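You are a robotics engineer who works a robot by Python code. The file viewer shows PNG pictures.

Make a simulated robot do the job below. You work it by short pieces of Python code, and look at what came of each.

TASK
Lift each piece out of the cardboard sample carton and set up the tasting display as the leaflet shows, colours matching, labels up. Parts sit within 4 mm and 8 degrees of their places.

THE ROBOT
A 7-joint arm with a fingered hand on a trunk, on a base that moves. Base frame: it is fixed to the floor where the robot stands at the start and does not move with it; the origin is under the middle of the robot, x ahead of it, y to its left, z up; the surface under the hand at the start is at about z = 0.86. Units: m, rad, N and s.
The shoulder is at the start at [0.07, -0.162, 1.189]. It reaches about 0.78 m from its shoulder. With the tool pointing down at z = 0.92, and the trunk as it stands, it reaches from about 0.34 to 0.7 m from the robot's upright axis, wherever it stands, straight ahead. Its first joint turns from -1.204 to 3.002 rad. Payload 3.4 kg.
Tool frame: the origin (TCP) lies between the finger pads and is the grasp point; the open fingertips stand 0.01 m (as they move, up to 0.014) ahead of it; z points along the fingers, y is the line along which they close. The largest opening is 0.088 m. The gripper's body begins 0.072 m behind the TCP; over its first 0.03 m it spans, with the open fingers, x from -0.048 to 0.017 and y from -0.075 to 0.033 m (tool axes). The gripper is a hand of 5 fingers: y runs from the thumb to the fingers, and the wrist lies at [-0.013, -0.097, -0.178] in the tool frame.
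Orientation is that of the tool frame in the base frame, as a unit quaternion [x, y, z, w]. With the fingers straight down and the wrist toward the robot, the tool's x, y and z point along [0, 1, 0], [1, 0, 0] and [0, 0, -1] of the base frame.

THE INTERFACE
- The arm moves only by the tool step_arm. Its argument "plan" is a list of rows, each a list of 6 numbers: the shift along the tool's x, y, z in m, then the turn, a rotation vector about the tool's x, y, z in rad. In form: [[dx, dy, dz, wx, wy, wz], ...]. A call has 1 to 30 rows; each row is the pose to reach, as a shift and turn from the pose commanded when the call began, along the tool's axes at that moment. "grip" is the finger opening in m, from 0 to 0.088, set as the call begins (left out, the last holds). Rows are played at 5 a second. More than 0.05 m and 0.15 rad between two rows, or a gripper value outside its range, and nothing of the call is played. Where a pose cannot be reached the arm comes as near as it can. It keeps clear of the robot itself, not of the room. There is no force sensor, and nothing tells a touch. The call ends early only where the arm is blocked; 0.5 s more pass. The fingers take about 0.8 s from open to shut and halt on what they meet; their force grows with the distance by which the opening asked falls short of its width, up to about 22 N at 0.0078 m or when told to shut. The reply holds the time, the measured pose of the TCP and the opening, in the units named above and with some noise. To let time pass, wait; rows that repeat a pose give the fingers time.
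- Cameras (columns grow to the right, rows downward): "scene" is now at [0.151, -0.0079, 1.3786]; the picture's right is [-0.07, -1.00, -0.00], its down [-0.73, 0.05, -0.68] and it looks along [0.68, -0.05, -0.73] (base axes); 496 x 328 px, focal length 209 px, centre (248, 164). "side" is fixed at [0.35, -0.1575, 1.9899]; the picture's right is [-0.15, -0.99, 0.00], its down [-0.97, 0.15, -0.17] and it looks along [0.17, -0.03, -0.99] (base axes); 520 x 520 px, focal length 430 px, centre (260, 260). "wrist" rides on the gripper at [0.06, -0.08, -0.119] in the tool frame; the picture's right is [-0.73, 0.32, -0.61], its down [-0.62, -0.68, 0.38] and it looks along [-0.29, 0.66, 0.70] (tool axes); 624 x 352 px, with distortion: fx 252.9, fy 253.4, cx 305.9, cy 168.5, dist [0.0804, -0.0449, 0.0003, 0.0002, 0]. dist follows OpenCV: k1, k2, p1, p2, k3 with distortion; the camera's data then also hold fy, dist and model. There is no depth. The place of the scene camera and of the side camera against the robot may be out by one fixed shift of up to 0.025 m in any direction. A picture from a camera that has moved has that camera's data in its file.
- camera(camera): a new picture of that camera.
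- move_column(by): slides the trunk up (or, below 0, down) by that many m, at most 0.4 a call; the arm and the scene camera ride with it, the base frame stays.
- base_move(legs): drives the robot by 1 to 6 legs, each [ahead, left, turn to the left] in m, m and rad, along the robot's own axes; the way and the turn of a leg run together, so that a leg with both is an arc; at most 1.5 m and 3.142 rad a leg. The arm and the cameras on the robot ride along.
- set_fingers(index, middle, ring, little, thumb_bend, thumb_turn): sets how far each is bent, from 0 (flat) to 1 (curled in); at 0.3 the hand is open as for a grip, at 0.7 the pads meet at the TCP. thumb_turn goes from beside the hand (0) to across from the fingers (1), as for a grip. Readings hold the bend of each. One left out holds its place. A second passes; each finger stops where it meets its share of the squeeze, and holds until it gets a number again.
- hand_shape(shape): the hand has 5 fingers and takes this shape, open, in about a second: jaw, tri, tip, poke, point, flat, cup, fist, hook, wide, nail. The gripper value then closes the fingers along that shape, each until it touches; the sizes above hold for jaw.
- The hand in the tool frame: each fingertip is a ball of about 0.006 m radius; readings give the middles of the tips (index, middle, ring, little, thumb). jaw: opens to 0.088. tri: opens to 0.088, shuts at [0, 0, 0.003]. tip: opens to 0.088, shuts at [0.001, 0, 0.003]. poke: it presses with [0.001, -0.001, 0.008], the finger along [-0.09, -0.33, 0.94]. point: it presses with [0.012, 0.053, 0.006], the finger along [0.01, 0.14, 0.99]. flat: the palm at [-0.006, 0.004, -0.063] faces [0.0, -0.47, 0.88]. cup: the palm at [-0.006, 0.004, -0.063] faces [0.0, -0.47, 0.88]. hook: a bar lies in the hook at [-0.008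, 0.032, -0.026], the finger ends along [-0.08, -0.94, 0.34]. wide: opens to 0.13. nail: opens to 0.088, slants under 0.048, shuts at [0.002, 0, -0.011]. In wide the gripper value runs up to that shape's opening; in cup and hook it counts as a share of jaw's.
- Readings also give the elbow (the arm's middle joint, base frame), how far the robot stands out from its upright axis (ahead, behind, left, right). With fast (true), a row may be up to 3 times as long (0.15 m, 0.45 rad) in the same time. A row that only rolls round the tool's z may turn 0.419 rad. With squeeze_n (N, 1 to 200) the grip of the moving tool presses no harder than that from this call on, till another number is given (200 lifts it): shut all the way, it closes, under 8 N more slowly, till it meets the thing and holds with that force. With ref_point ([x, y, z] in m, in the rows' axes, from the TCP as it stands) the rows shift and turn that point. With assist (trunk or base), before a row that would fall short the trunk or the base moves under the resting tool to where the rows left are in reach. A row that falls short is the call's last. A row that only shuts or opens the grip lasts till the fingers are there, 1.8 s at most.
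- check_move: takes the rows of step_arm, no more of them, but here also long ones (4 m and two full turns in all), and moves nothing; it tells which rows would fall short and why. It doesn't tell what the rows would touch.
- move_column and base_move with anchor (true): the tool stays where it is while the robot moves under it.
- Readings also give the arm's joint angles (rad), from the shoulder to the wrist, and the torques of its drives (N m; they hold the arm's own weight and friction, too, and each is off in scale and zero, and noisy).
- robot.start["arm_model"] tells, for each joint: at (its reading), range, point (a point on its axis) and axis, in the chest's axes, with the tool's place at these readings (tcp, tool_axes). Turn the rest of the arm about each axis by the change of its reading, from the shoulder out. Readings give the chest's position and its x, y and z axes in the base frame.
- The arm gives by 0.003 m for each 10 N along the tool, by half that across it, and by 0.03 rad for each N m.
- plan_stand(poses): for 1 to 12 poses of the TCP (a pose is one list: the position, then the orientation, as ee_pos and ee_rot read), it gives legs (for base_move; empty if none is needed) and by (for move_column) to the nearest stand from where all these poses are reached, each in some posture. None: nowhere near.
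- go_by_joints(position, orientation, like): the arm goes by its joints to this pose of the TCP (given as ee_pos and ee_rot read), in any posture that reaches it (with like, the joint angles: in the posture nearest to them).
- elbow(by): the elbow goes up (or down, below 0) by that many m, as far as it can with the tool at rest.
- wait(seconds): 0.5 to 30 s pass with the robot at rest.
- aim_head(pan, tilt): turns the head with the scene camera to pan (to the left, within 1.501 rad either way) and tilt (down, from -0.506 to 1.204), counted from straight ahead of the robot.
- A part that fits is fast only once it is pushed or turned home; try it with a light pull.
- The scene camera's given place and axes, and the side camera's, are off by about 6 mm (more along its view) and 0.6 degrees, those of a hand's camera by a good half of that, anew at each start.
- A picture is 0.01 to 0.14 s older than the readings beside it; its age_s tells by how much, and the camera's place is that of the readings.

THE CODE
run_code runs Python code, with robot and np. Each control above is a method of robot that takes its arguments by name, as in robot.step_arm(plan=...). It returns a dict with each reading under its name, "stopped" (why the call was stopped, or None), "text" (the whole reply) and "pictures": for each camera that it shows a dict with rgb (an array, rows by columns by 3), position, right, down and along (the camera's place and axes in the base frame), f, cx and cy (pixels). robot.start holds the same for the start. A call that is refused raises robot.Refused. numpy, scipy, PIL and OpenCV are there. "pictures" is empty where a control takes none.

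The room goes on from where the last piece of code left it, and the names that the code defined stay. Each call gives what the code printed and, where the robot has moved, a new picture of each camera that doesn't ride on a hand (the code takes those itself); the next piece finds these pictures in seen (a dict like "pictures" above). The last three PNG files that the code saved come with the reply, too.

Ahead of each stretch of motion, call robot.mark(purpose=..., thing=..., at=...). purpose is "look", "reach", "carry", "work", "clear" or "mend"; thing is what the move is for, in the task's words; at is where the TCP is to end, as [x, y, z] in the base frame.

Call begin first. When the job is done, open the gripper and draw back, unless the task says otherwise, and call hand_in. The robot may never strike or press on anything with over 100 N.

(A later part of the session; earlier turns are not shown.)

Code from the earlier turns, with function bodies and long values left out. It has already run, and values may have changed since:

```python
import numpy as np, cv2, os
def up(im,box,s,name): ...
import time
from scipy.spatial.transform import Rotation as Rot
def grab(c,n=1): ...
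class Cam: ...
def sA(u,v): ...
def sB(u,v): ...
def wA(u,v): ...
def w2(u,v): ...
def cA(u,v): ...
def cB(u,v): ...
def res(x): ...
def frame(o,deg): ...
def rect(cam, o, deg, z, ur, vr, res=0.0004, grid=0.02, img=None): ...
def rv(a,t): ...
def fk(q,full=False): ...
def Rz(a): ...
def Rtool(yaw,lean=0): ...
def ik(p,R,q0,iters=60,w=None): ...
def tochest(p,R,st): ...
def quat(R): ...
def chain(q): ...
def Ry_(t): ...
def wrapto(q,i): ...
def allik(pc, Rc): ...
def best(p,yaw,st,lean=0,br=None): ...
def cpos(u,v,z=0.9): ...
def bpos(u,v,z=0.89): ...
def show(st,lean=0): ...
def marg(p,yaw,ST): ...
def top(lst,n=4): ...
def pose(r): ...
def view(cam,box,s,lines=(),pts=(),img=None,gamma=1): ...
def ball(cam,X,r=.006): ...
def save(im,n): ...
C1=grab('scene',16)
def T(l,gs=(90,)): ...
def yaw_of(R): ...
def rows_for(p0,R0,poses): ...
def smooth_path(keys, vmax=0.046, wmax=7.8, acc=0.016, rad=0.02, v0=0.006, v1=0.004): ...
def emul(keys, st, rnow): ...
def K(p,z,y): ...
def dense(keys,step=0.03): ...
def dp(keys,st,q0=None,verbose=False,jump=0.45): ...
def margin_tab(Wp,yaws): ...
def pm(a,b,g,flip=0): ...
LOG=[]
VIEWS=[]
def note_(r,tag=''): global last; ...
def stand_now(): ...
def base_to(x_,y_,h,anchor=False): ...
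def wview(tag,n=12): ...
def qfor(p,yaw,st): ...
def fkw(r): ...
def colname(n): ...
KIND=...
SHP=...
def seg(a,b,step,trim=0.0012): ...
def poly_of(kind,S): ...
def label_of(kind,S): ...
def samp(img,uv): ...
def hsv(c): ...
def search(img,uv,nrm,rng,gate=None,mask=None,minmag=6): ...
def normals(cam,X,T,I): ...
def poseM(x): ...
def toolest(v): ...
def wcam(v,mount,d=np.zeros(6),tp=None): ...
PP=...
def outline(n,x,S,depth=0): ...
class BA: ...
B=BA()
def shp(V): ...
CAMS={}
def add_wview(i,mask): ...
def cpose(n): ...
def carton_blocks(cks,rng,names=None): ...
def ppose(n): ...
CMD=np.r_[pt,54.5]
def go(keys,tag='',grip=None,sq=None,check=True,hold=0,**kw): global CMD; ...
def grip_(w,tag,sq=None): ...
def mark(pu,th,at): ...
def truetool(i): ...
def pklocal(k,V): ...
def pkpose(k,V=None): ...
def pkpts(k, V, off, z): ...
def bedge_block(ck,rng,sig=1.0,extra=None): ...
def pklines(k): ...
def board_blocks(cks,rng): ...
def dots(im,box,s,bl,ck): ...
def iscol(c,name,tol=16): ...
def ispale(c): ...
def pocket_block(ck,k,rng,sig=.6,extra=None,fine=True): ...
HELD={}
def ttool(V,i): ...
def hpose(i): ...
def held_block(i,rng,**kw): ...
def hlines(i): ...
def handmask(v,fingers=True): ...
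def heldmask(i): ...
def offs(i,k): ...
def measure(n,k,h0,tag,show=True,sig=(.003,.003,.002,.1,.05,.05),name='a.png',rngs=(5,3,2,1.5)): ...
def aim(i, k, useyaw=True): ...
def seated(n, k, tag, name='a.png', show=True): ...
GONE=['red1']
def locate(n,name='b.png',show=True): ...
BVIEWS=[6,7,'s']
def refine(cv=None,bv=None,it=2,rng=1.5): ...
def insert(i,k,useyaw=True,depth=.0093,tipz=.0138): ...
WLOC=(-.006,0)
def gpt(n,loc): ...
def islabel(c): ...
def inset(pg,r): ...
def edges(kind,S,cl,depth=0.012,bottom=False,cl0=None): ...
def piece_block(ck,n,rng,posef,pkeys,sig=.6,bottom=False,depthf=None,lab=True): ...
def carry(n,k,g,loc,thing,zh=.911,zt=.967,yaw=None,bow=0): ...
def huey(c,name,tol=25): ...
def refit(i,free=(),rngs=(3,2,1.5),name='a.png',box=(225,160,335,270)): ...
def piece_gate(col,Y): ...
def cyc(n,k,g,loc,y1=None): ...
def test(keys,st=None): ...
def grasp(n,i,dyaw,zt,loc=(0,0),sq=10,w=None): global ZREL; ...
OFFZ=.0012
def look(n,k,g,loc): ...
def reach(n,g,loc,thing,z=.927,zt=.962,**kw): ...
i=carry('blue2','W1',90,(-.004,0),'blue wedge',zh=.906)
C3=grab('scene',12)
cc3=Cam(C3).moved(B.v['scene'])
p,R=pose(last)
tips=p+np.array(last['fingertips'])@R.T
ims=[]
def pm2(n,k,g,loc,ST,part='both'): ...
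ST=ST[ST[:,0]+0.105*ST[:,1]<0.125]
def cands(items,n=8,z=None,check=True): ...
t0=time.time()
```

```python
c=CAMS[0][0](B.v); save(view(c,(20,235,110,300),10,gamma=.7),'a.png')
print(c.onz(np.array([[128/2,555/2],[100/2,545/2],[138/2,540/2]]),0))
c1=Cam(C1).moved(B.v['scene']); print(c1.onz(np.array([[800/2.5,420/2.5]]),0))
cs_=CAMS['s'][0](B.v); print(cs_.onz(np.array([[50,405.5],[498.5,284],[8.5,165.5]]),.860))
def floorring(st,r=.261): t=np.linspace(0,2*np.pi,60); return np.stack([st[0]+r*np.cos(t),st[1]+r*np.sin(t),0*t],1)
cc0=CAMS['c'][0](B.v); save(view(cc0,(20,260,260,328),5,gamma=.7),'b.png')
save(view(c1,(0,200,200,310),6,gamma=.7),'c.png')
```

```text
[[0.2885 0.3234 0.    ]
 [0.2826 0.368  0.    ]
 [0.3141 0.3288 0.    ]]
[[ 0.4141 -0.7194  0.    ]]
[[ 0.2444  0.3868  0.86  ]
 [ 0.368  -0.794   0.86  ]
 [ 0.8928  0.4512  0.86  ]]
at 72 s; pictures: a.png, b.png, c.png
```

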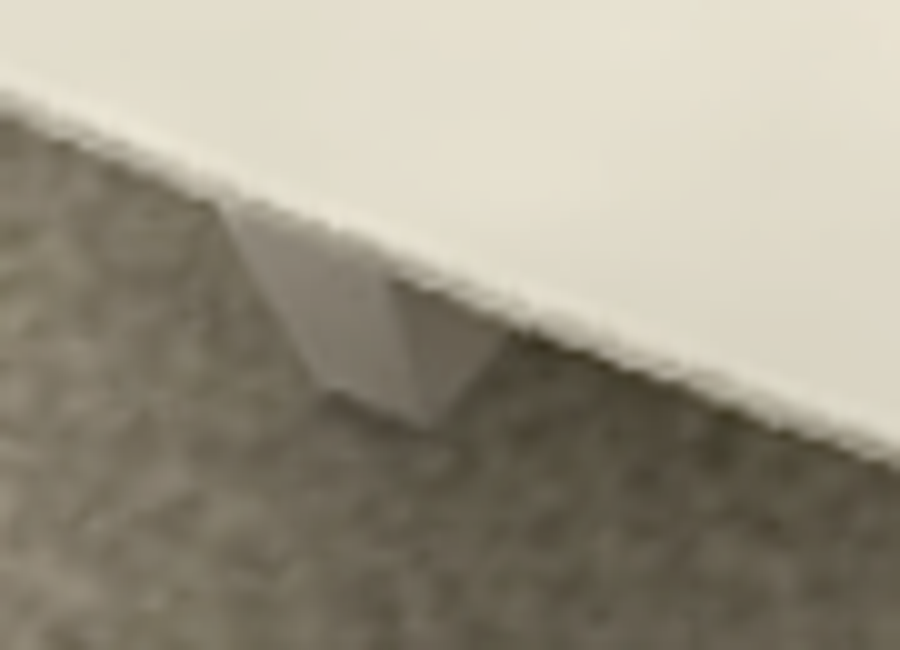

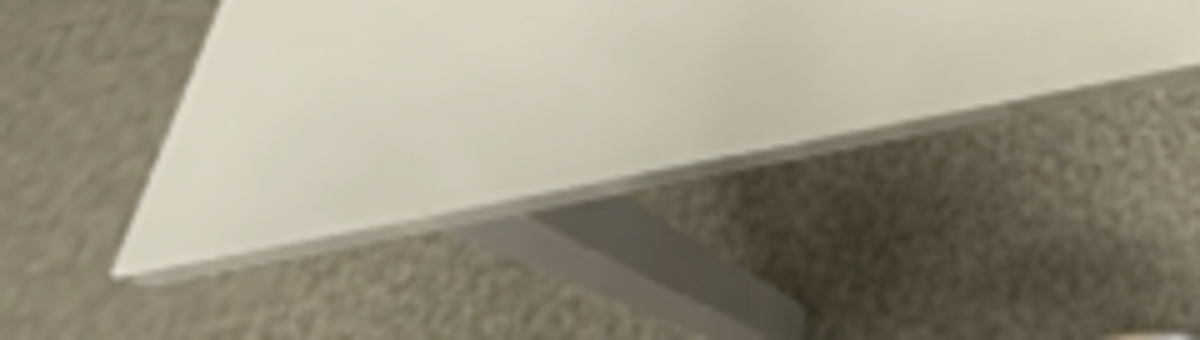

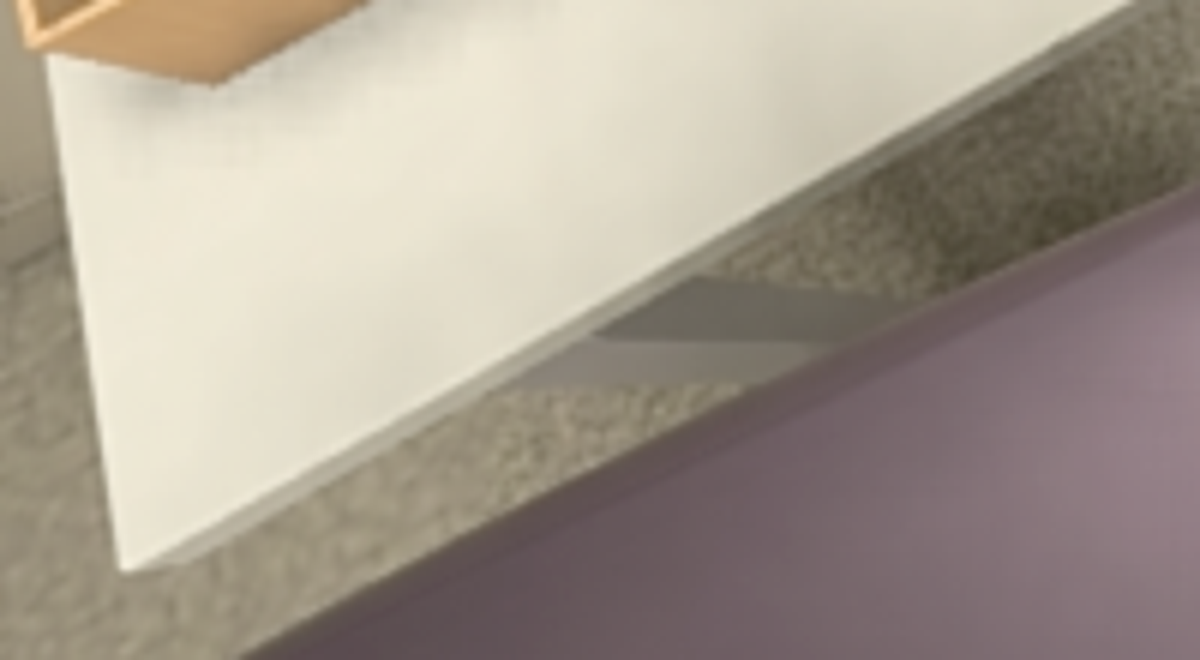

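```python
ST=np.array([(x_,y_,h,z) for x_ in np.arange(-0.08,.181,.02) for y_ in np.arange(-.5,.41,.025) for h in np.arange(-.4,1.21,.1) for z in (1.12,1.17,1.22,1.27,1.32,1.37)])
ST=ST[(ST[:,0]+0.105*ST[:,1]<0.125)&(np.hypot(ST[:,0]-.29,ST[:,1]-.315)>.30)&(np.hypot(ST[:,0]-.41,ST[:,1]+.72)>.30)&((ST[:,1]<.315)|(ST[:,0]<-.01))]
print('b1 W4 + p1 W2 + p2 pick'); cands([('blue1','W4',90,WLOC,'both'),('pink1','W2',90,WLOC,'both'),('pink2','W5',90,WLOC,'pick')],4)
print('b1 W4 + p1 pick'); cands([('blue1','W4',90,WLOC,'both'),('pink1','W2',90,WLOC,'pick')],3,1.27,False)
print('b1 W4 + p2 W2 + p1 pick'); cands([('blue1','W4',90,WLOC,'both'),('pink2','W2',90,WLOC,'both'),('pink1','W2',90,WLOC,'pick')],4)
BL=(0,0)
W5p=('pink2','W5',90,WLOC,'place')
print('W5 place'); cands([W5p],3,1.22,False)
for n,k in (('green1','B2'),('green2','B6'),('green1','B6'),('yellow2','B5'),('orange1','B4')):
    print('W5 place +',n,k); cands([W5p,(n,k,90,BL,'both')],2,None,False)
print('W5 place + g2 + g1'); cands([W5p,('green2','B6',90,BL,'both'),('green1','B2',90,BL,'both')],3,None)
print('W5 place + g2 + y2'); cands([W5p,('green2','B6',90,BL,'both'),('yellow2','B5',90,BL,'both')],3,None)
```

```text
b1 W4 + p1 W2 + p2 pick
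   [0.    0.075 0.6   1.17 ] 0.18 ['ok', 'ok', 'ok']
   [0.02  0.075 0.6   1.22 ] 0.18 ['ok', 'ok', 'ok']
   [0.   0.1  0.6  1.17] 0.18 ['ok', 'ok', 'ok']
   [0.04  0.125 0.5   1.17 ] 0.17 ['ok', 'ok', 'ok']
b1 W4 + p1 pick
   [0.1  0.   0.5  1.27] 0.23 []
   [0.08  0.025 0.5   1.27 ] 0.2 []
   [0.12  0.025 0.4   1.27 ] 0.2 []
b1 W4 + p2 W2 + p1 pick
   [0.02  0.075 0.6   1.22 ] 0.17 ['ok', 'ok', 'ok']
   [0.02 0.1  0.5  1.17] 0.17 ['ok', 'ok', 'ok']
   [0.    0.075 0.6   1.17 ] 0.16 ['ok', 'ok', 'ok']
   [0.04 0.05 0.5  1.17] 0.15 ['ok', 'ok', 'ok']
W5 place
   [ 0.16 -0.5  -0.    1.22] 0.52 []
   [ 0.16 -0.5   0.1   1.22] 0.52 []
   [ 0.14 -0.5   0.1   1.22] 0.52 []
W5 place + green1 B2
   [ 0.14 -0.25  0.3   1.37] 0.25 []
   [ 0.14  -0.225  0.2    1.37 ] 0.25 []
W5 place + green2 B6
   [ 0.14  -0.175 -0.     1.32 ] 0.06 []
   [ 0.12 -0.2   0.1   1.32] 0.06 []
W5 place + green1 B6
   [ 0.14 -0.2  -0.    1.37] 0.09 []
   [ 0.12 -0.2  -0.1   1.27] 0.07 []
W5 place + yellow2 B5
   [ 0.12  -0.125  0.2    1.22 ] -0.18 []
   [ 0.14 -0.15  0.1   1.12] -0.21 []
W5 place + orange1 B4
   [ 0.12  -0.175  0.2    1.32 ] 0.03 []
   [ 0.12  -0.175  0.2    1.27 ] 0.02 []
W5 place + g2 + g1
   [ 0.14  -0.175 -0.     1.32 ] 0.06 ['ok', 'ok', 'ok']
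   [ 0.12 -0.2   0.1   1.32] 0.06 ['ok', 'ok', 'ok']
   [ 0.14 -0.2  -0.    1.32] 0.06 ['ok', 'ok', 'ok']
W5 place + g2 + y2
   [ 0.14 -0.15  0.1   1.12] -0.24 ['row 2, 3, 4 (row 2: joint 3, 6 at its end (1 is at the shoulder); s', 'ok', 'row 1, 2, 3 (row 1: joint 2 at its end (1 is at the shoulder); shor']
   [ 0.12 -0.1   0.2   1.22] -0.24 ['row 2, 3, 4 (row 2: joint 3, 6 at its end (1 is at the shoulder); s', 'ok', 'ok']
   [ 0.12 -0.1   0.2   1.27] -0.25 ['row 2, 3, 4 (row 2: joint 3, 6 at its end (1 is at the shoulder); s', 'ok', 'row 2 (row 2: the arm is stretched; short by 0.035 m and 0.0 rad; a']
at 72 s; pictures: scene, side
```

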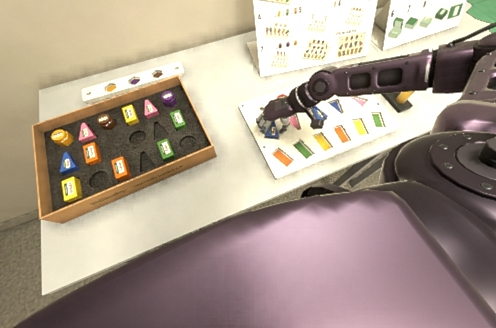

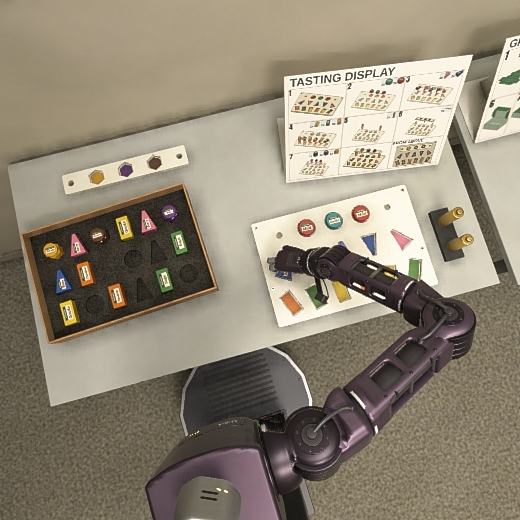

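```python
CMDR=None
def resync():
    global CMD,CMDR
    p,R=pose(last); pf,Rf=fkw(last); CMDR=Rot.from_matrix([R,Rf]).mean().as_matrix(); y=yaw_of(CMDR)
    y=CMD[3]+(y-CMD[3]+180)%360-180
    CMD=np.r_[(p+pf)/2-[0,0,.0005],y]
def go(keys,tag='',grip=None,sq=None,check=True,hold=0,**kw):
    global CMD,CMDR
    Kp=smooth_path([CMD]+[list(k) for k in keys],**kw)
    if hold: Kp=np.r_[Kp,np.repeat(Kp[-1:],hold,0)]
    chunks=[Kp] if len(Kp)<=30 else [Kp[:len(Kp)//2],Kp[len(Kp)//2:]]
    for ci,Kc in enumerate(chunks):
        rows=rows_for(CMD[:3],Rtool(CMD[3]) if CMDR is None else CMDR,[(k[:3],Rtool(k[3])) for k in Kc])
        if check:
            t=robot.check_move(plan=rows)['text']
            if 'would fall short' in t: raise RuntimeError(t)
        a={}
        if grip is not None and ci==0: a['grip']=float(grip)
        if sq is not None: a['squeeze_n']=sq
        r=robot.step_arm(plan=rows,**a); CMD=Kc[-1].copy(); CMDR=None; note_(r,tag); pf,Rf=fkw(r)
        print('   rows',len(rows),'ee-cmd',np.round((np.array(r['ee_pos'])-CMD[:3])*1e3,1),'fk-cmd',np.round((pf-CMD[:3])*1e3,1),'dyaw',round((yaw_of(Rf)-CMD[3]+180)%360-180,2),'chest z',r['chest position'][2])
        if r['stopped']: raise RuntimeError('stopped: '+str(r['stopped']))
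    return r
def restand(st,colfirst=False):
    dz=st[3]-last['chest position'][2]
    if colfirst and abs(dz)>.015: note_(robot.move_column(by=float(dz)),'col')
    r=base_to(*st[:3]); assert not r['stopped']
    if not colfirst and abs(dz)>.015: note_(robot.move_column(by=float(dz)),'col')
    resync()
def held_block(i,rng,**kw):
    k=KIND[colname(HELD[i])]
    if VIEWS[i]['tag'].endswith(' in'): return piece_block(i,HELD[i],rng,hpose(i),['h%d'%i],depthf=lambda V:.012)
    return piece_block(i,HELD[i],rng,hpose(i),['h%d'%i,'H'+k],bottom=True,depthf=lambda V:V['H'+k][0],**kw)
def insert(i,k,useyaw=True,depth=.009,tipz=.0138):
    a,zb=aim(i,k,useyaw); zt=max(zb+tipz,a[2]-depth)
    go([a+[0,0,.002,0],[a[0],a[1],zt,a[3]]],'in',vmax=.007,rad=.003,v0=.005,v1=.003)
    dt=np.array(last['joint torques'])-LOG[-2][1]['joint torques']; print('   dtorque',np.round(dt,2),'planned depth',round((a[2]-zt)*1e3,1))
    j=measure(HELD[i],k,B.v['h%d'%i],HELD[i]+' in',show=True,name='c.png',rngs=(3,1.5),sig=(.002,.002,.001,.05,.04,.04)); bot,t,dy,tilt=offs(j,k)
    assert t[2]-bot[2]>min(.005,a[2]-zt-.002) and np.abs(dt[:4]).max()<2.0 and np.abs(tilt).max()<5,'not in'
    return j
g_,y_=gpt('blue1',WLOC)
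mark('clear','blue wedge',[CMD[0],CMD[1],1.012])
go([[CMD[0],CMD[1],1.012,CMD[3]]],'up')
mark('reach','blue wedge',[g_[0],g_[1],.904])
restand((0.02,0.075,0.6,1.22))
go([[g_[0],g_[1],.962,y_+90],[g_[0],g_[1],.927,y_+90]],'hover',rad=.02)
i=locate('blue1')[0]
```

```text
up: t=73.6 p=[ 0.49   -0.2495  1.0121] yaw=66.93 tilt=[0.16 0.2 ] w=0.04 q=[ 1.27  1.46 -1.55  2.08  1.73 -0.76 -0.55] stop=None
   rows 6 ee-cmd [ 0.4 -1.7  0.1] fk-cmd [-1.  -1.7 -1.4] dyaw -0.25 chest z 1.2694
base: t=75.7 p=[0.4828 0.0918 1.0116] yaw=92.98 tilt=[ 0.   -0.11] w=0.04 q=[ 1.27  1.45 -1.55  2.07  1.73 -0.77 -0.55] stop=None
  stand (0.0164, 0.0748, 0.598, 1.2711)
col: t=76.9 p=[0.482  0.0908 0.9634] yaw=92.98 tilt=[0. 0.] w=0.04 q=[ 1.26  1.45 -1.54  2.07  1.73 -0.77 -0.55] stop=None
hover: t=79.2 p=[0.5396 0.3134 0.9273] yaw=99.40 tilt=[-0.08 -0.47] w=0.04 q=[ 1.28  0.67 -1.5   1.35  1.72 -0.86 -0.6 ] stop=None
   rows 9 ee-cmd [ 0.2 -0.4  0.3] fk-cmd [-0.2 -0.2  1. ] dyaw -0.19 chest z 1.2232
view 29: blue1 [0.5453 0.3151 0.9052] 9.1 d [-0.2 -0.5 -1.3  0.1  0.2 -0.6] true-cmd [-0.2 -0.2 -0.7] n [('blue1', 139), ('orange2', 128), ('yellow1', 192)] res 0.12
at 79 s; pictures: scene, side, b.png
```

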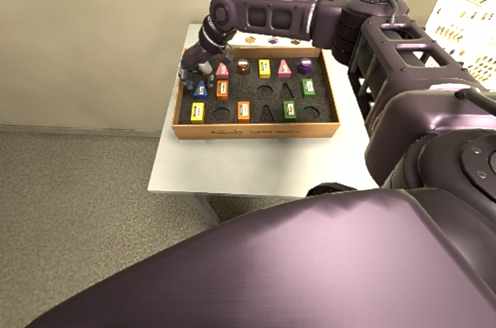

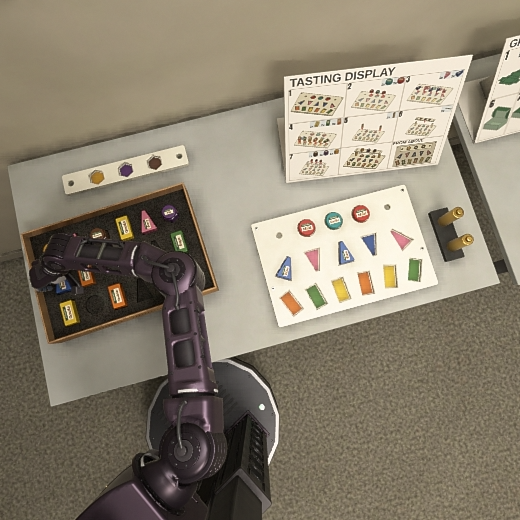

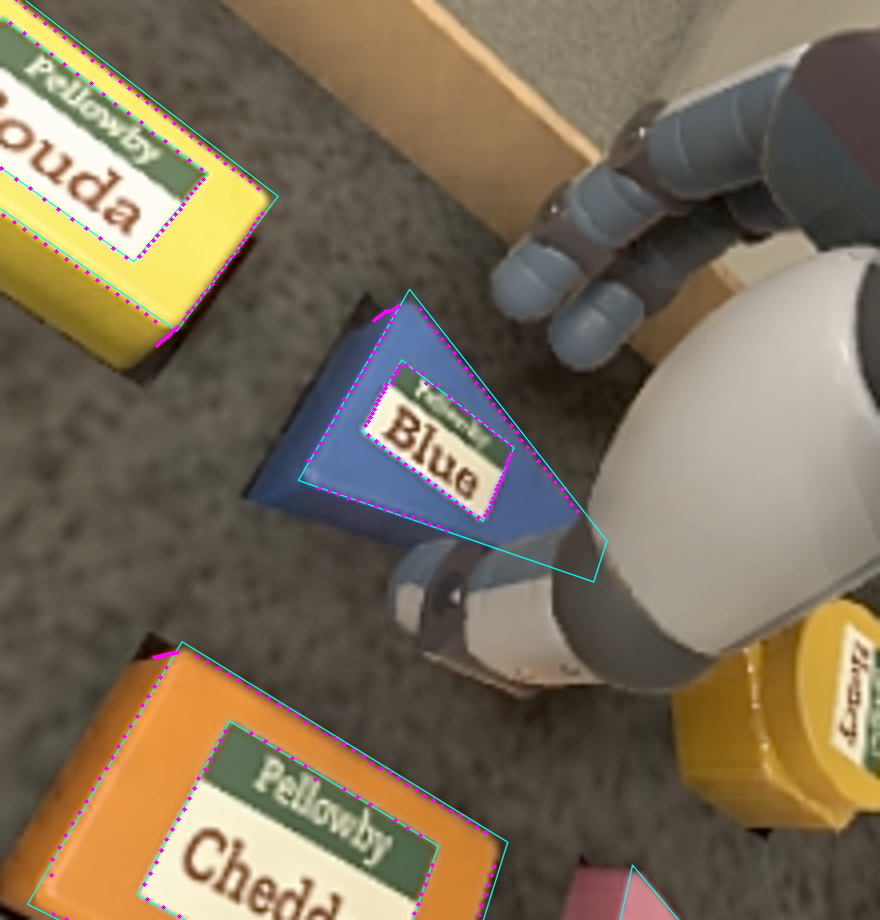

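```python
OFFZ=.0004
grasp('blue1',i,90,.9039,WLOC)
assert .018<last['gripper_width']<.03
def carry(n,k,g,loc,thing,zh=.907,zt=.967,yaw=None,bow=0,lat=0.001,**kw):
    if n not in GONE: GONE.append(n)
    t=pkpose(k); y1=np.degrees(t[3])+g if yaw is None else yaw
    p1=t[:2]+(Rz(t[3])@[loc[0],loc[1],0])[:2]+lat*np.array([np.cos(np.radians(y1)),np.sin(np.radians(y1))])
    mark('carry',thing,[p1[0],p1[1],t[2]+.014])
    mid=[[(CMD[0]+p1[0])/2+bow,(CMD[1]+p1[1])/2,zt,(CMD[3]+y1)/2]] if bow else []
    up_=[[CMD[0],CMD[1],zt,CMD[3]]] if CMD[2]<zt-.02 else []
    go(up_+mid+[[p1[0],p1[1],zt-.017,y1],[p1[0],p1[1],zh,y1]],'carry',rad=[.022]*len(up_)+[.1]*len(mid)+[.022],**kw)
    return look(n,k,g,loc)
i=carry('blue1','W4',90,(-.004,0),'blue wedge',yaw=np.degrees(pkpose('W4')[3])+90-360+.9,wmax=8.5,vmax=.048,acc=.02)
```

```text
down: t=80.9 p=[0.54   0.3132 0.9041] yaw=99.29 tilt=[ 0.14 -0.33] w=0.04 q=[ 1.24  0.65 -1.49  1.31  1.71 -0.83 -0.64] stop=None
   rows 3 ee-cmd [ 0.4 -1.1  0. ] fk-cmd [ 0.5 -1.5  1.5] dyaw 0.01 chest z 1.2232
   dtorque [ 0.03  0.32 -0.05  0.16  0.13 -0.13 -0.03]
shut: t=82.4 p=[0.5404 0.3137 0.904 ] yaw=99.40 tilt=[ 0.14 -0.33] w=0.0228 q=[ 1.24  0.65 -1.49  1.31  1.72 -0.83 -0.64] stop=None
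   tips [[7.2, 19.9, 2.8], [-6.8, 16.0, 4.4], [-0.3, -16.9, 2.0]] [0.57, 0.6, 0.98, 0.99, 0.6, 1.0]
   gripped: true [0.5403 0.3142 0.9041] true-cmd [ 0.7 -0.1  0. ] zrel 1.1 sd 0.1
Traceback (most recent call last):
  File "code53", line 14, in <module>
    i=carry('blue1','W4',90,(-.004,0),'blue wedge',yaw=np.degrees(pkpose('W4')[3])+90-360+.9,wmax=8.5,vmax=.048,acc=.02)
  File "code53", line 12, in carry
    go(up_+mid+[[p1[0],p1[1],zt-.017,y1],[p1[0],p1[1],zh,y1]],'carry',rad=[.022]*len(up_)+[.1]*len(mid)+[.022],**kw)
    ~~^^^^^^^^^^^^^^^^^^^^^^^^^^^^^^^^^^^^^^^^^^^^^^^^^^^^^^^^^^^^^^^^^^^^^^^^^^^^^^^^^^^^^^^^^^^^^^^^^^^^^^^^^^^^^^
  File "code52", line 17, in go
    if 'would fall short' in t: raise RuntimeError(t)
                                ^^^^^^^^^^^^^^^^^^^^^
RuntimeError: would fall short: row 24 (row 24: the arm is stretched; short by 0.023 m and 4.398 rad; another posture of the arm reaches the last pose; with assist the robot looks for a place from which the rows are in reach)
fingertips at the last pose, as now bent (base frame): [[0.532, -0.502, 0.905], [0.518, -0.5, 0.904], [0.501, -0.48, 0.957], [0.492, -0.48, 0.962], [0.521, -0.467, 0.905]]
at 82 s; pictures: scene, side
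```

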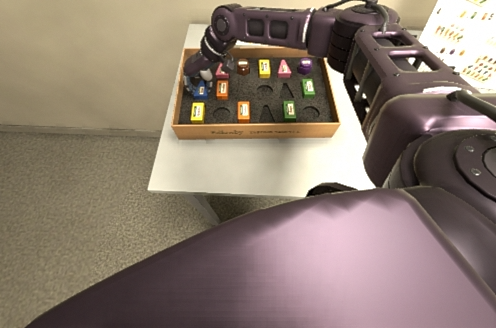

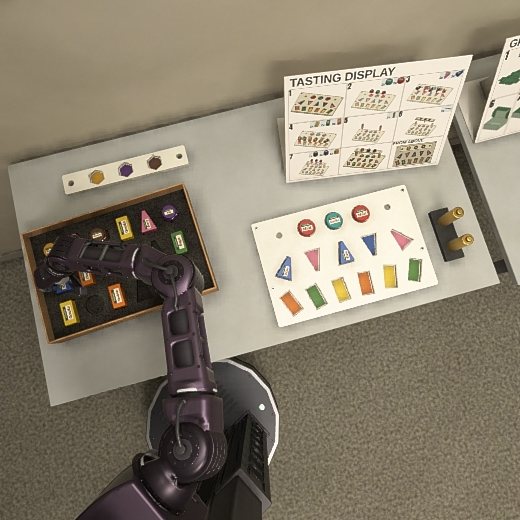

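```python
def rows_for(p0,R0,poses):
    out=[]; prev=np.zeros(3)
    for p,R in poses:
        w=Rot.from_matrix(R0.T@R).as_rotvec(); a=np.linalg.norm(w)
        if a>1e-6:
            w2=w*(1-2*np.pi/a)
            if np.linalg.norm(w2-prev)<np.linalg.norm(w-prev): w=w2
        prev=w; out.append(list(map(float,np.r_[R0.T@(p-p0),w])))
    return out
i=carry('blue1','W4',90,(-.004,0),'blue wedge',yaw=np.degrees(pkpose('W4')[3])+90-360+.9,wmax=8.4,vmax=.048,acc=.02)
```

```text
carry: t=88.7 p=[ 0.5225 -0.4846  0.9076] yaw=-82.89 tilt=[ 0.12 -0.11] w=0.023 q=[ 1.34  1.86 -2.03  1.14  1.16 -0.9   1.68] stop=None
   rows 26 ee-cmd [-0.7 -1.4  0.6] fk-cmd [-1.5  0.5  0.8] dyaw 0.28 chest z 1.2184
view 31: h [-0.4 -3.5  1. ] [-90.5  -1.7   0.5] n 134 res 0.14 | d [-1.1 -0.1  0.6 -0.2  0.5 -0. ] n 150 res 0.1
   pocket-piece mm [  2.42   1.05 -10.68] dyaw -0.59 tilt [ 1.6 -0.1] true-cmd [-2.3 -0.5  1.2]
   tips [[7.2, 19.9, 2.8], [-7.0, 15.7, 3.1], [-0.3, -16.9, 2.0]]
at 89 s; pictures: scene, side, a.png
```

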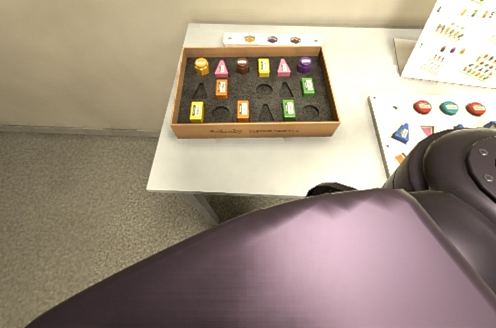

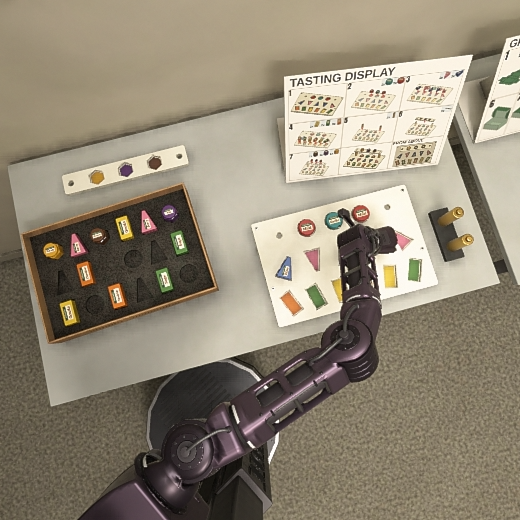

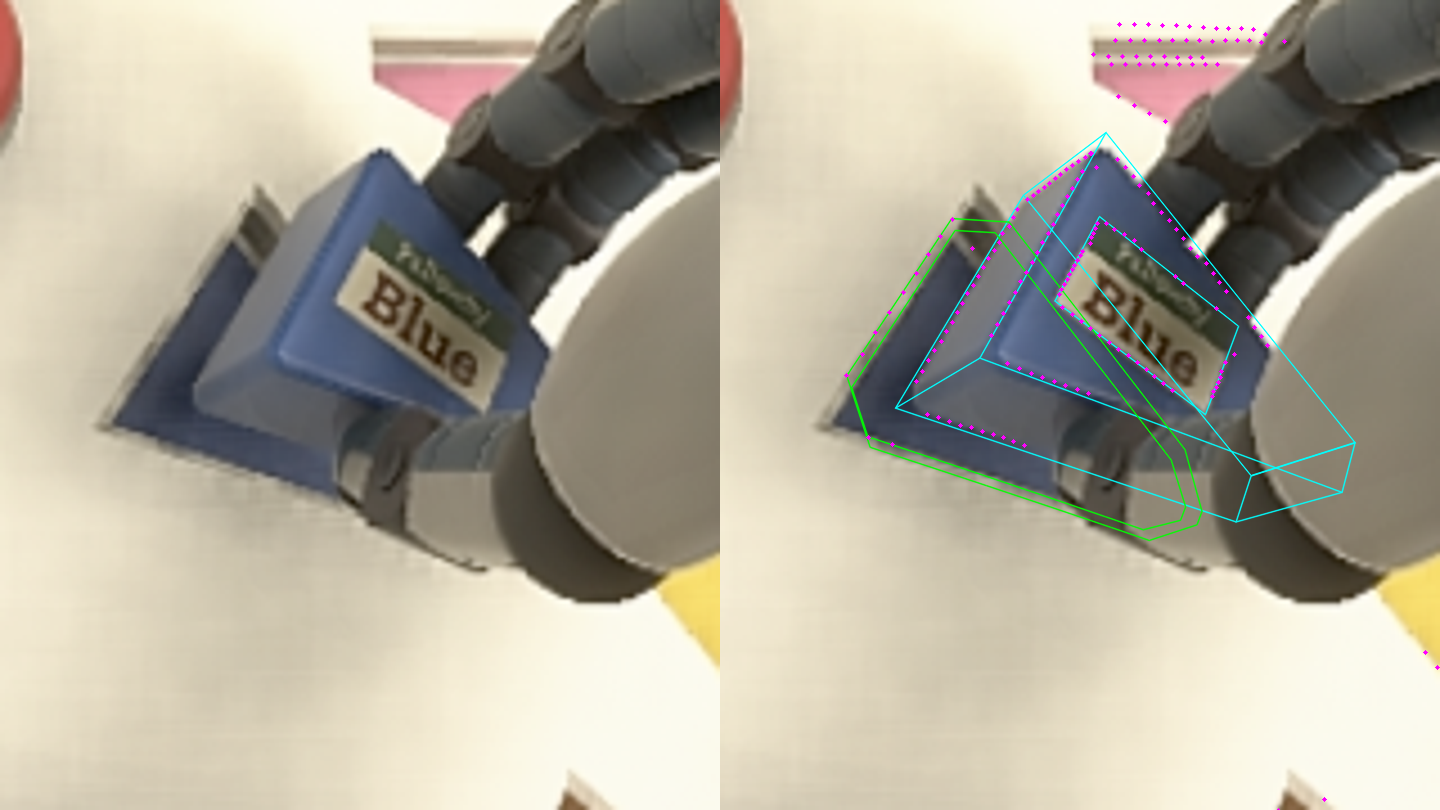

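```python
insert(i,'W4',depth=.0086)
mark('clear','blue wedge',CMD[:3]); grip_(.037,'open'); seated('blue1','W4','blue1 seated')
PLOC=(-.004,-.001)
i=reach('pink1',90,PLOC,'pink wedge',z=.937,wmax=8.4,vmax=.048,acc=.02)
```

```text
in: t=89.8 p=[ 0.5254 -0.4817  0.8897] yaw=-83.81 tilt=[0.11 0.01] w=0.0236 q=[ 1.34  1.8  -2.12  1.09  1.21 -0.84  1.73] stop=None
   rows 3 ee-cmd [-0.2  0.5  2. ] fk-cmd [-2.3  0.7  2.2] dyaw -0.28 chest z 1.2184
   dtorque [ 0.29  0.83 -0.38  0.01  0.06 -0.11 -0.03] planned depth 8.6
view 32: h [-0.5 -3.6  0.8] [-91.8  -0.6   0.2] n 107 res 0.12 | d [-1.9 -0.4  0.4 -0.7  2.  -0.2] n 138 res 0.12
   pocket-piece mm [ 0.54 -0.68  7.65] dyaw 1.7 tilt [ 0.5 -0.1] true-cmd [-3.2  0.1  2.3]
open: t=91.1 p=[ 0.5257 -0.4812  0.8897] yaw=-83.81 tilt=[0.11 0.01] w=0.0373 q=[ 1.34  1.8  -2.12  1.09  1.21 -0.84  1.73] stop=None
   tips [[7.3, 25.0, 3.0], [-7.8, 24.5, 4.1], [-0.1, -25.3, 2.5]] [0.53, 0.53, 0.96, 0.97, 0.53, 1.0]
   seated blue1 in W4: top-pocket mm [ 0.5   0.99 13.84] dyaw 0.46 tilt [ 0.6 -0.6] n 132
hover: t=97.5 p=[0.6295 0.2678 0.9357] yaw=100.44 tilt=[0. 0.] w=0.0373 q=[ 1.29  0.62 -1.38  0.89  1.93 -1.08 -1.07] stop=None
   rows 26 ee-cmd [ 1.  -0.9 -1.3] fk-cmd [ 1.   0.2 -0.6] dyaw -0.13 chest z 1.2227
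view 34: pink1 [0.6325 0.271  0.9052] 9.5 d [-1.8  0.4 -0.5 -0.   0.9  0.3] true-cmd [-0.7  0.7 -1.5] n [('pink1', 106), ('orange2', 187), ('yellow1', 57)] res 0.12
at 98 s; pictures: scene, side, c.png, a.png, b.png
```

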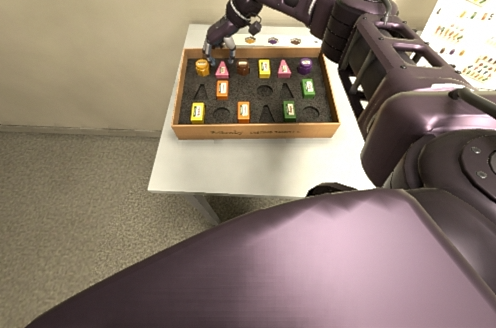

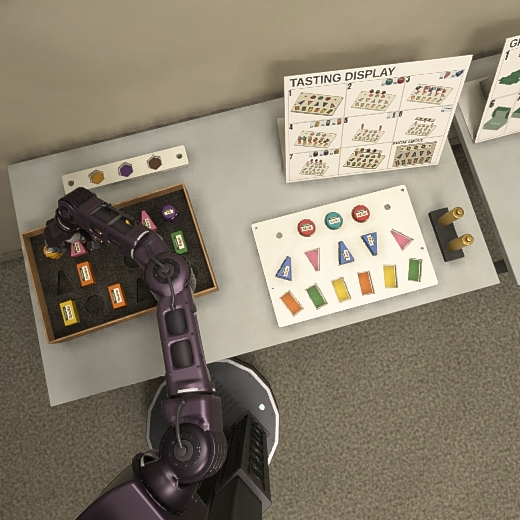

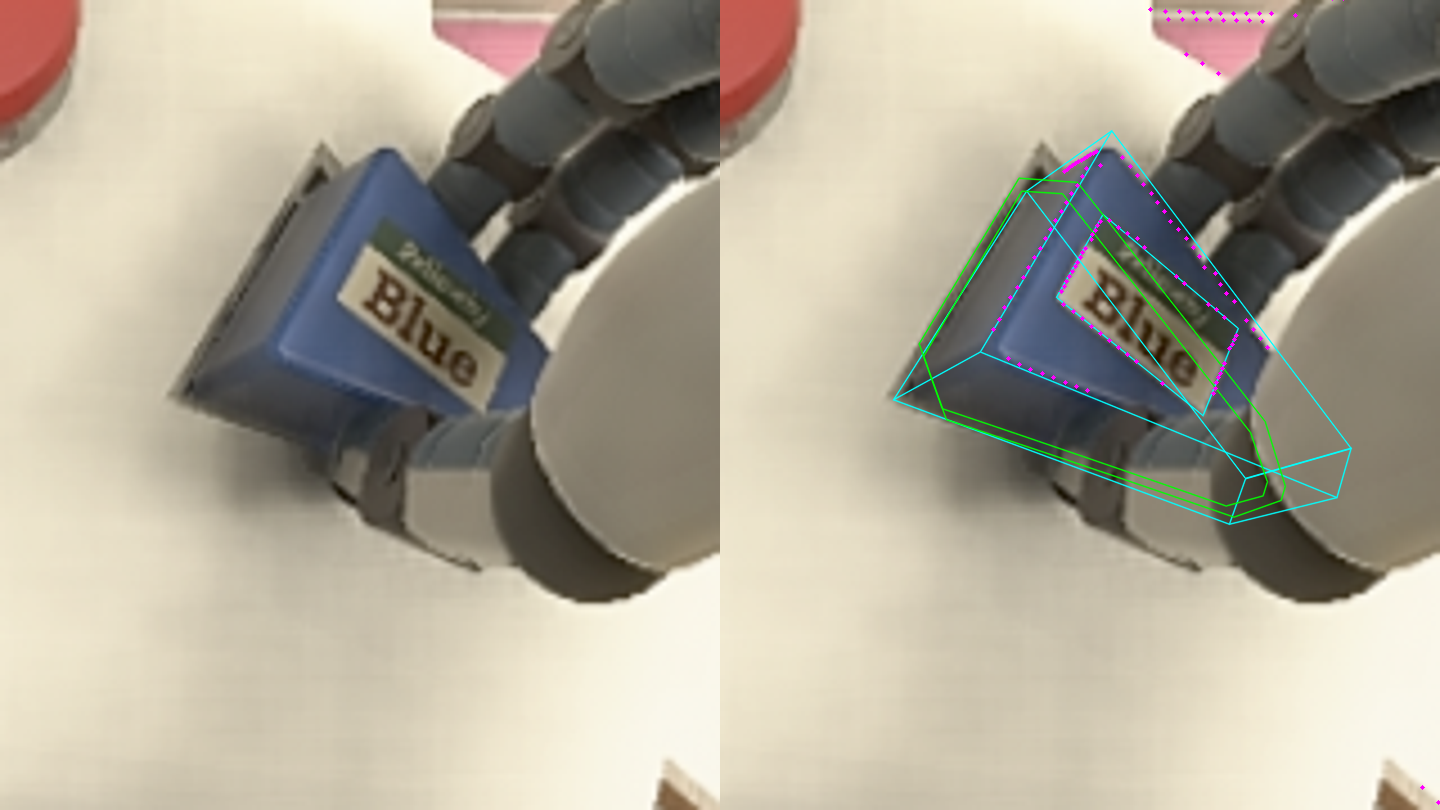

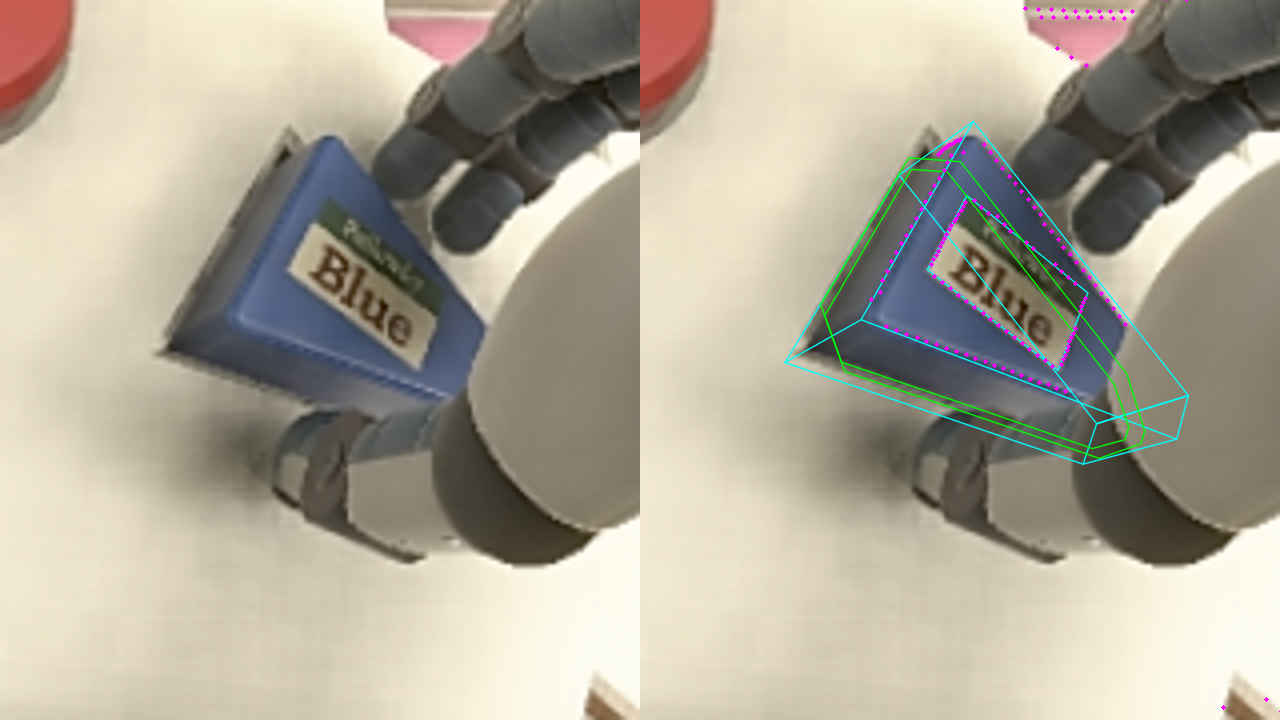

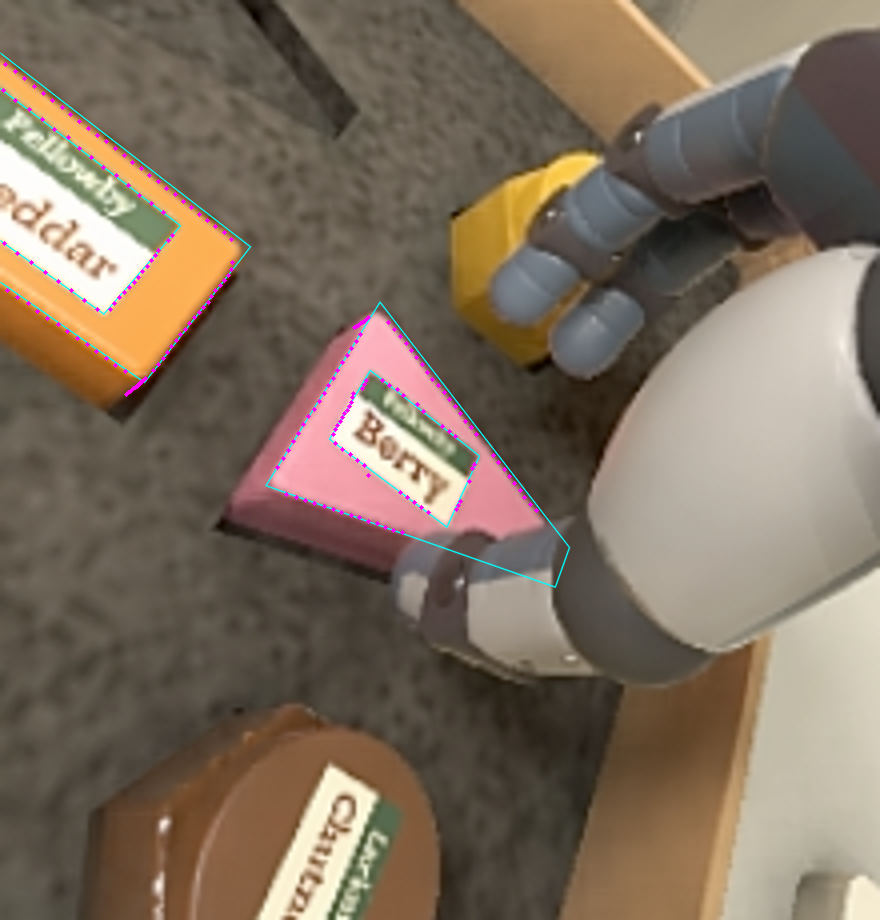

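```python
C4=grab('scene',16)
B.add('scene4',B.v['scene'],[.01]*3+[.01]*3); CAMS['c4']=(lambda V,c=Cam(C4):c.moved(V['scene4']),['scene4'],C4['f32'].astype(np.float32),None)
for rng in (3,2,1.5):
    bl=[b for b in [piece_block('c4',n,rng,*cpose(n),sig=1.) for n in PP if n not in GONE] if b]
    for it in range(2): rr=B.step(bl,['scene4'],c=max(1,rng/2))
print(B.v['scene4'],np.median(np.abs(np.concatenate(rr))))
c=CAMS['c4'][0](B.v); tp,tR=ttool(B.v,i)
res=.00025; ys=np.arange(.08,-.08,-res); zs=np.arange(-.09,.05,res); Yg,Zg=np.meshgrid(ys,zs)
ims=[]
for xt in (.007,):
    X=tp+np.stack([0*Yg+xt,Yg,Zg],-1)@tR.T; uv=(c.proj(X)-.5).astype(np.float32); im=cv2.remap((255*(c.rgb/255.)**.7).astype(np.uint8),uv[...,0],uv[...,1],cv2.INTER_CUBIC)
    for y in np.arange(-.07,.071,.01):
        for z in np.arange(-.08,.041,.01): cv2.drawMarker(im,(int((.08-y)/res),int((z+.09)/res)),(0,255,255) if abs(y)+abs(z)>1e-6 else (255,0,255),cv2.MARKER_CROSS,5,1)
    ims.append(im)
save(np.concatenate(ims,1),'a.png')
SHP.update(jA=.036,jR=.017,jH=.008,jLL=.024,jLW=.014)
JP_={'amber':cpos(.081,.155,.923),'brown':cpos(.082,.034,.923),'purple':cpos(.083,-.153,.923)}
for n in JP_: JP_[n]=np.r_[JP_[n]+[.002,-.001,0],np.radians(9.5+30)]
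def jl(n):
    x=JP_[n].copy(); L_=outline(n,x,SHP,.034); x[3]-=np.radians(30); L_[0]=outline(n,x,SHP)[0]; return L_
c=CAMS[34][0](B.v); im1=view(c,(170,250,310,352),5,jl('brown'),gamma=.7); im2=view(CAMS[29][0](B.v),(310,235,420,337),5,jl('amber'),gamma=.7)
save(np.concatenate([im1,im2],1),'b.png')
save(view(c,(265,130,365,215),6,jl('amber'),gamma=.7),'c.png')
```

```text
[-0.0041  0.0034 -0.0276 -0.0028 -0.005   0.0031] 0.1938968166513534
at 98 s; pictures: a.png, b.png, c.png
```

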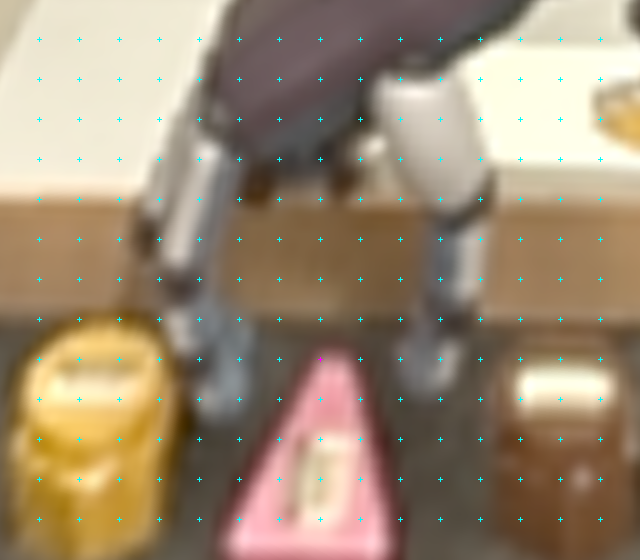

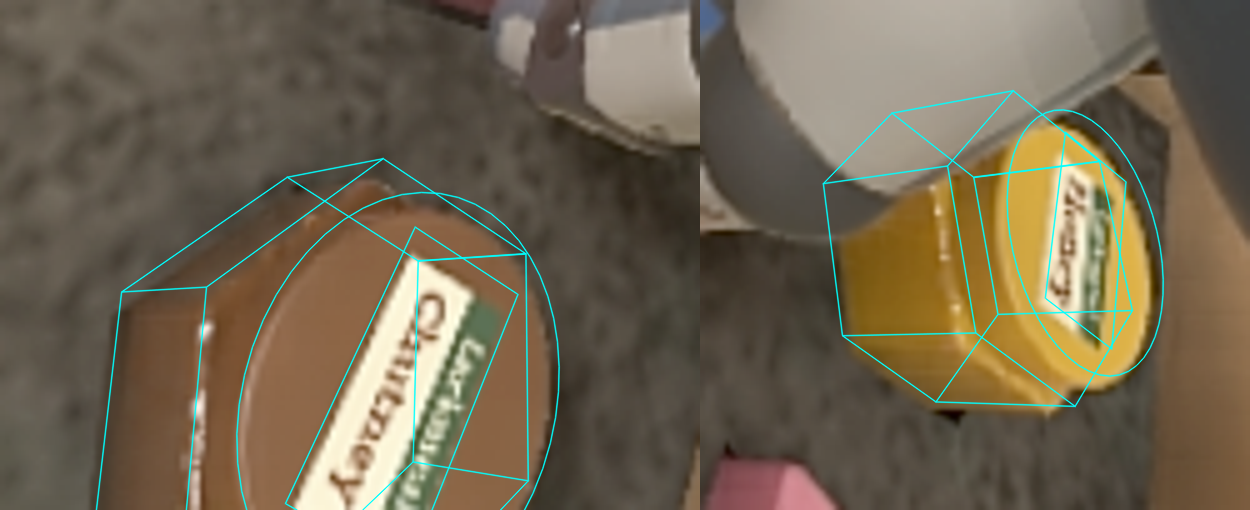

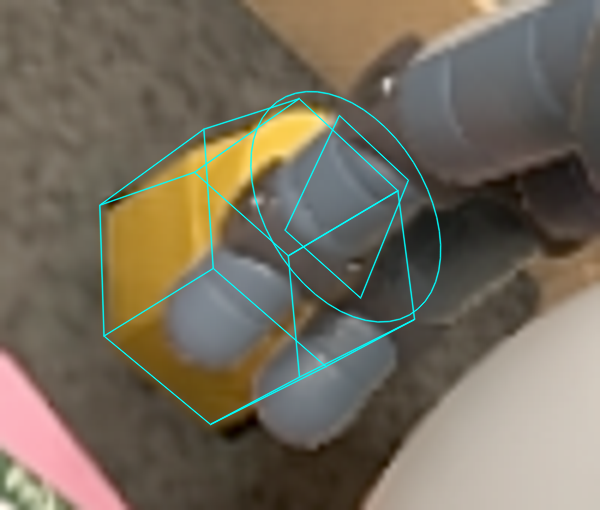

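```python
PLOC=(-.003,-.0013)
j=grasp('pink1',i,90,.9042,PLOC,w=.034)
c=CAMS[j][0](B.v); save(view(c,(170,110,390,340),4,jl('amber')+jl('brown'),gamma=.75),'a.png')
```

```text
down: t=98.7 p=[0.629  0.2685 0.9037] yaw=99.76 tilt=[-0.23 -0.02] w=0.035 q=[ 1.23  0.58 -1.35  0.82  1.93 -1.04 -1.13] stop=None
   rows 4 ee-cmd [-1.5 -0.1 -1. ] fk-cmd [-1.3  0.6 -0.3] dyaw 0.21 chest z 1.2227
   dtorque [-0.6   0.48 -0.42  0.5  -0.1   0.13  0.  ]
shut: t=99.6 p=[0.6291 0.2687 0.904 ] yaw=99.76 tilt=[-0.22 -0.13] w=0.0248 q=[ 1.23  0.58 -1.35  0.82  1.93 -1.04 -1.13] stop=None
   tips [[6.9, 19.2, 3.3], [-8.2, 13.6, 3.9], [0.1, -22.1, 1.6]] [0.57, 0.62, 0.95, 0.96, 0.56, 1.0]
   gripped: true [0.6281 0.2691 0.9039] true-cmd [-2.4  0.6 -0.9] zrel 1.3 sd 0.18
at 100 s; pictures: scene, side, a.png
```

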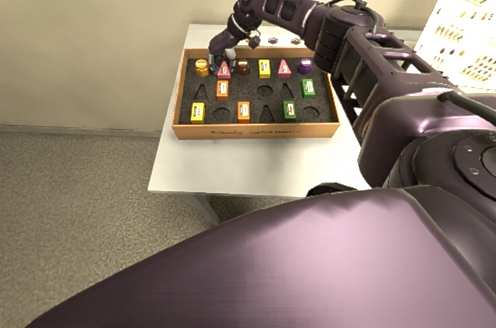

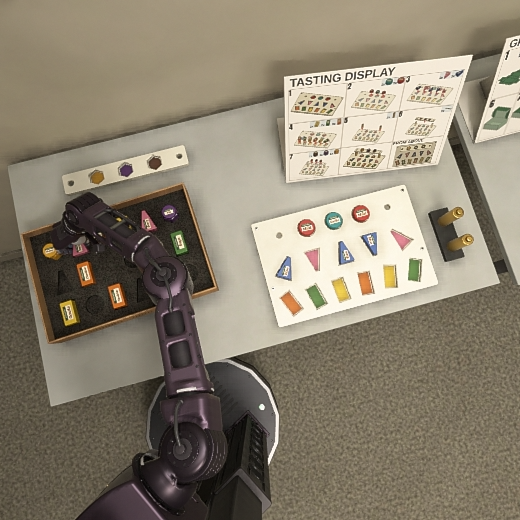

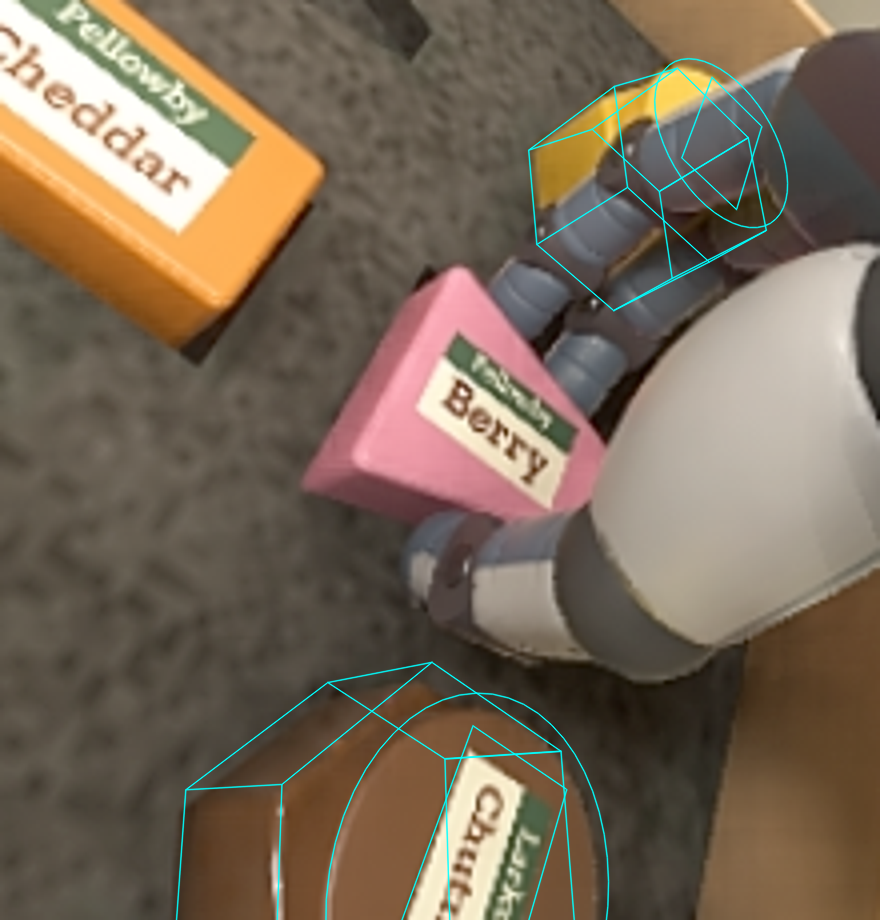

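```python
note_(robot.wait(seconds=.5),'wait'); print(np.round(np.array(last['fingertips'])[[0,1,4]]*1e3,1).tolist(),last['bend'],last['joint torques'])
v=wview('pink1 gripped 2'); im=[view(Cam(VIEWS[q]['p']),(235,165,345,290),4.3,gamma=.75) for q in (30,j,len(VIEWS)-1)]; save(np.concatenate(im,1),'a.png')
```

```text
wait: t=100.1 p=[0.6294 0.269  0.9037] yaw=99.76 tilt=[-0.22 -0.13] w=0.0234 q=[ 1.23  0.58 -1.35  0.81  1.93 -1.04 -1.13] stop=None
[[6.9, 18.4, 3.3], [-6.6, 14.0, 2.9], [-0.8, -19.1, 1.8]] [0.59, 0.63, 0.98, 0.99, 0.58, 1.0] [14.12, 1.12, 3.98, 0.73, 0.42, 0.19, -0.03]
at 100 s; pictures: scene, side, a.png
```

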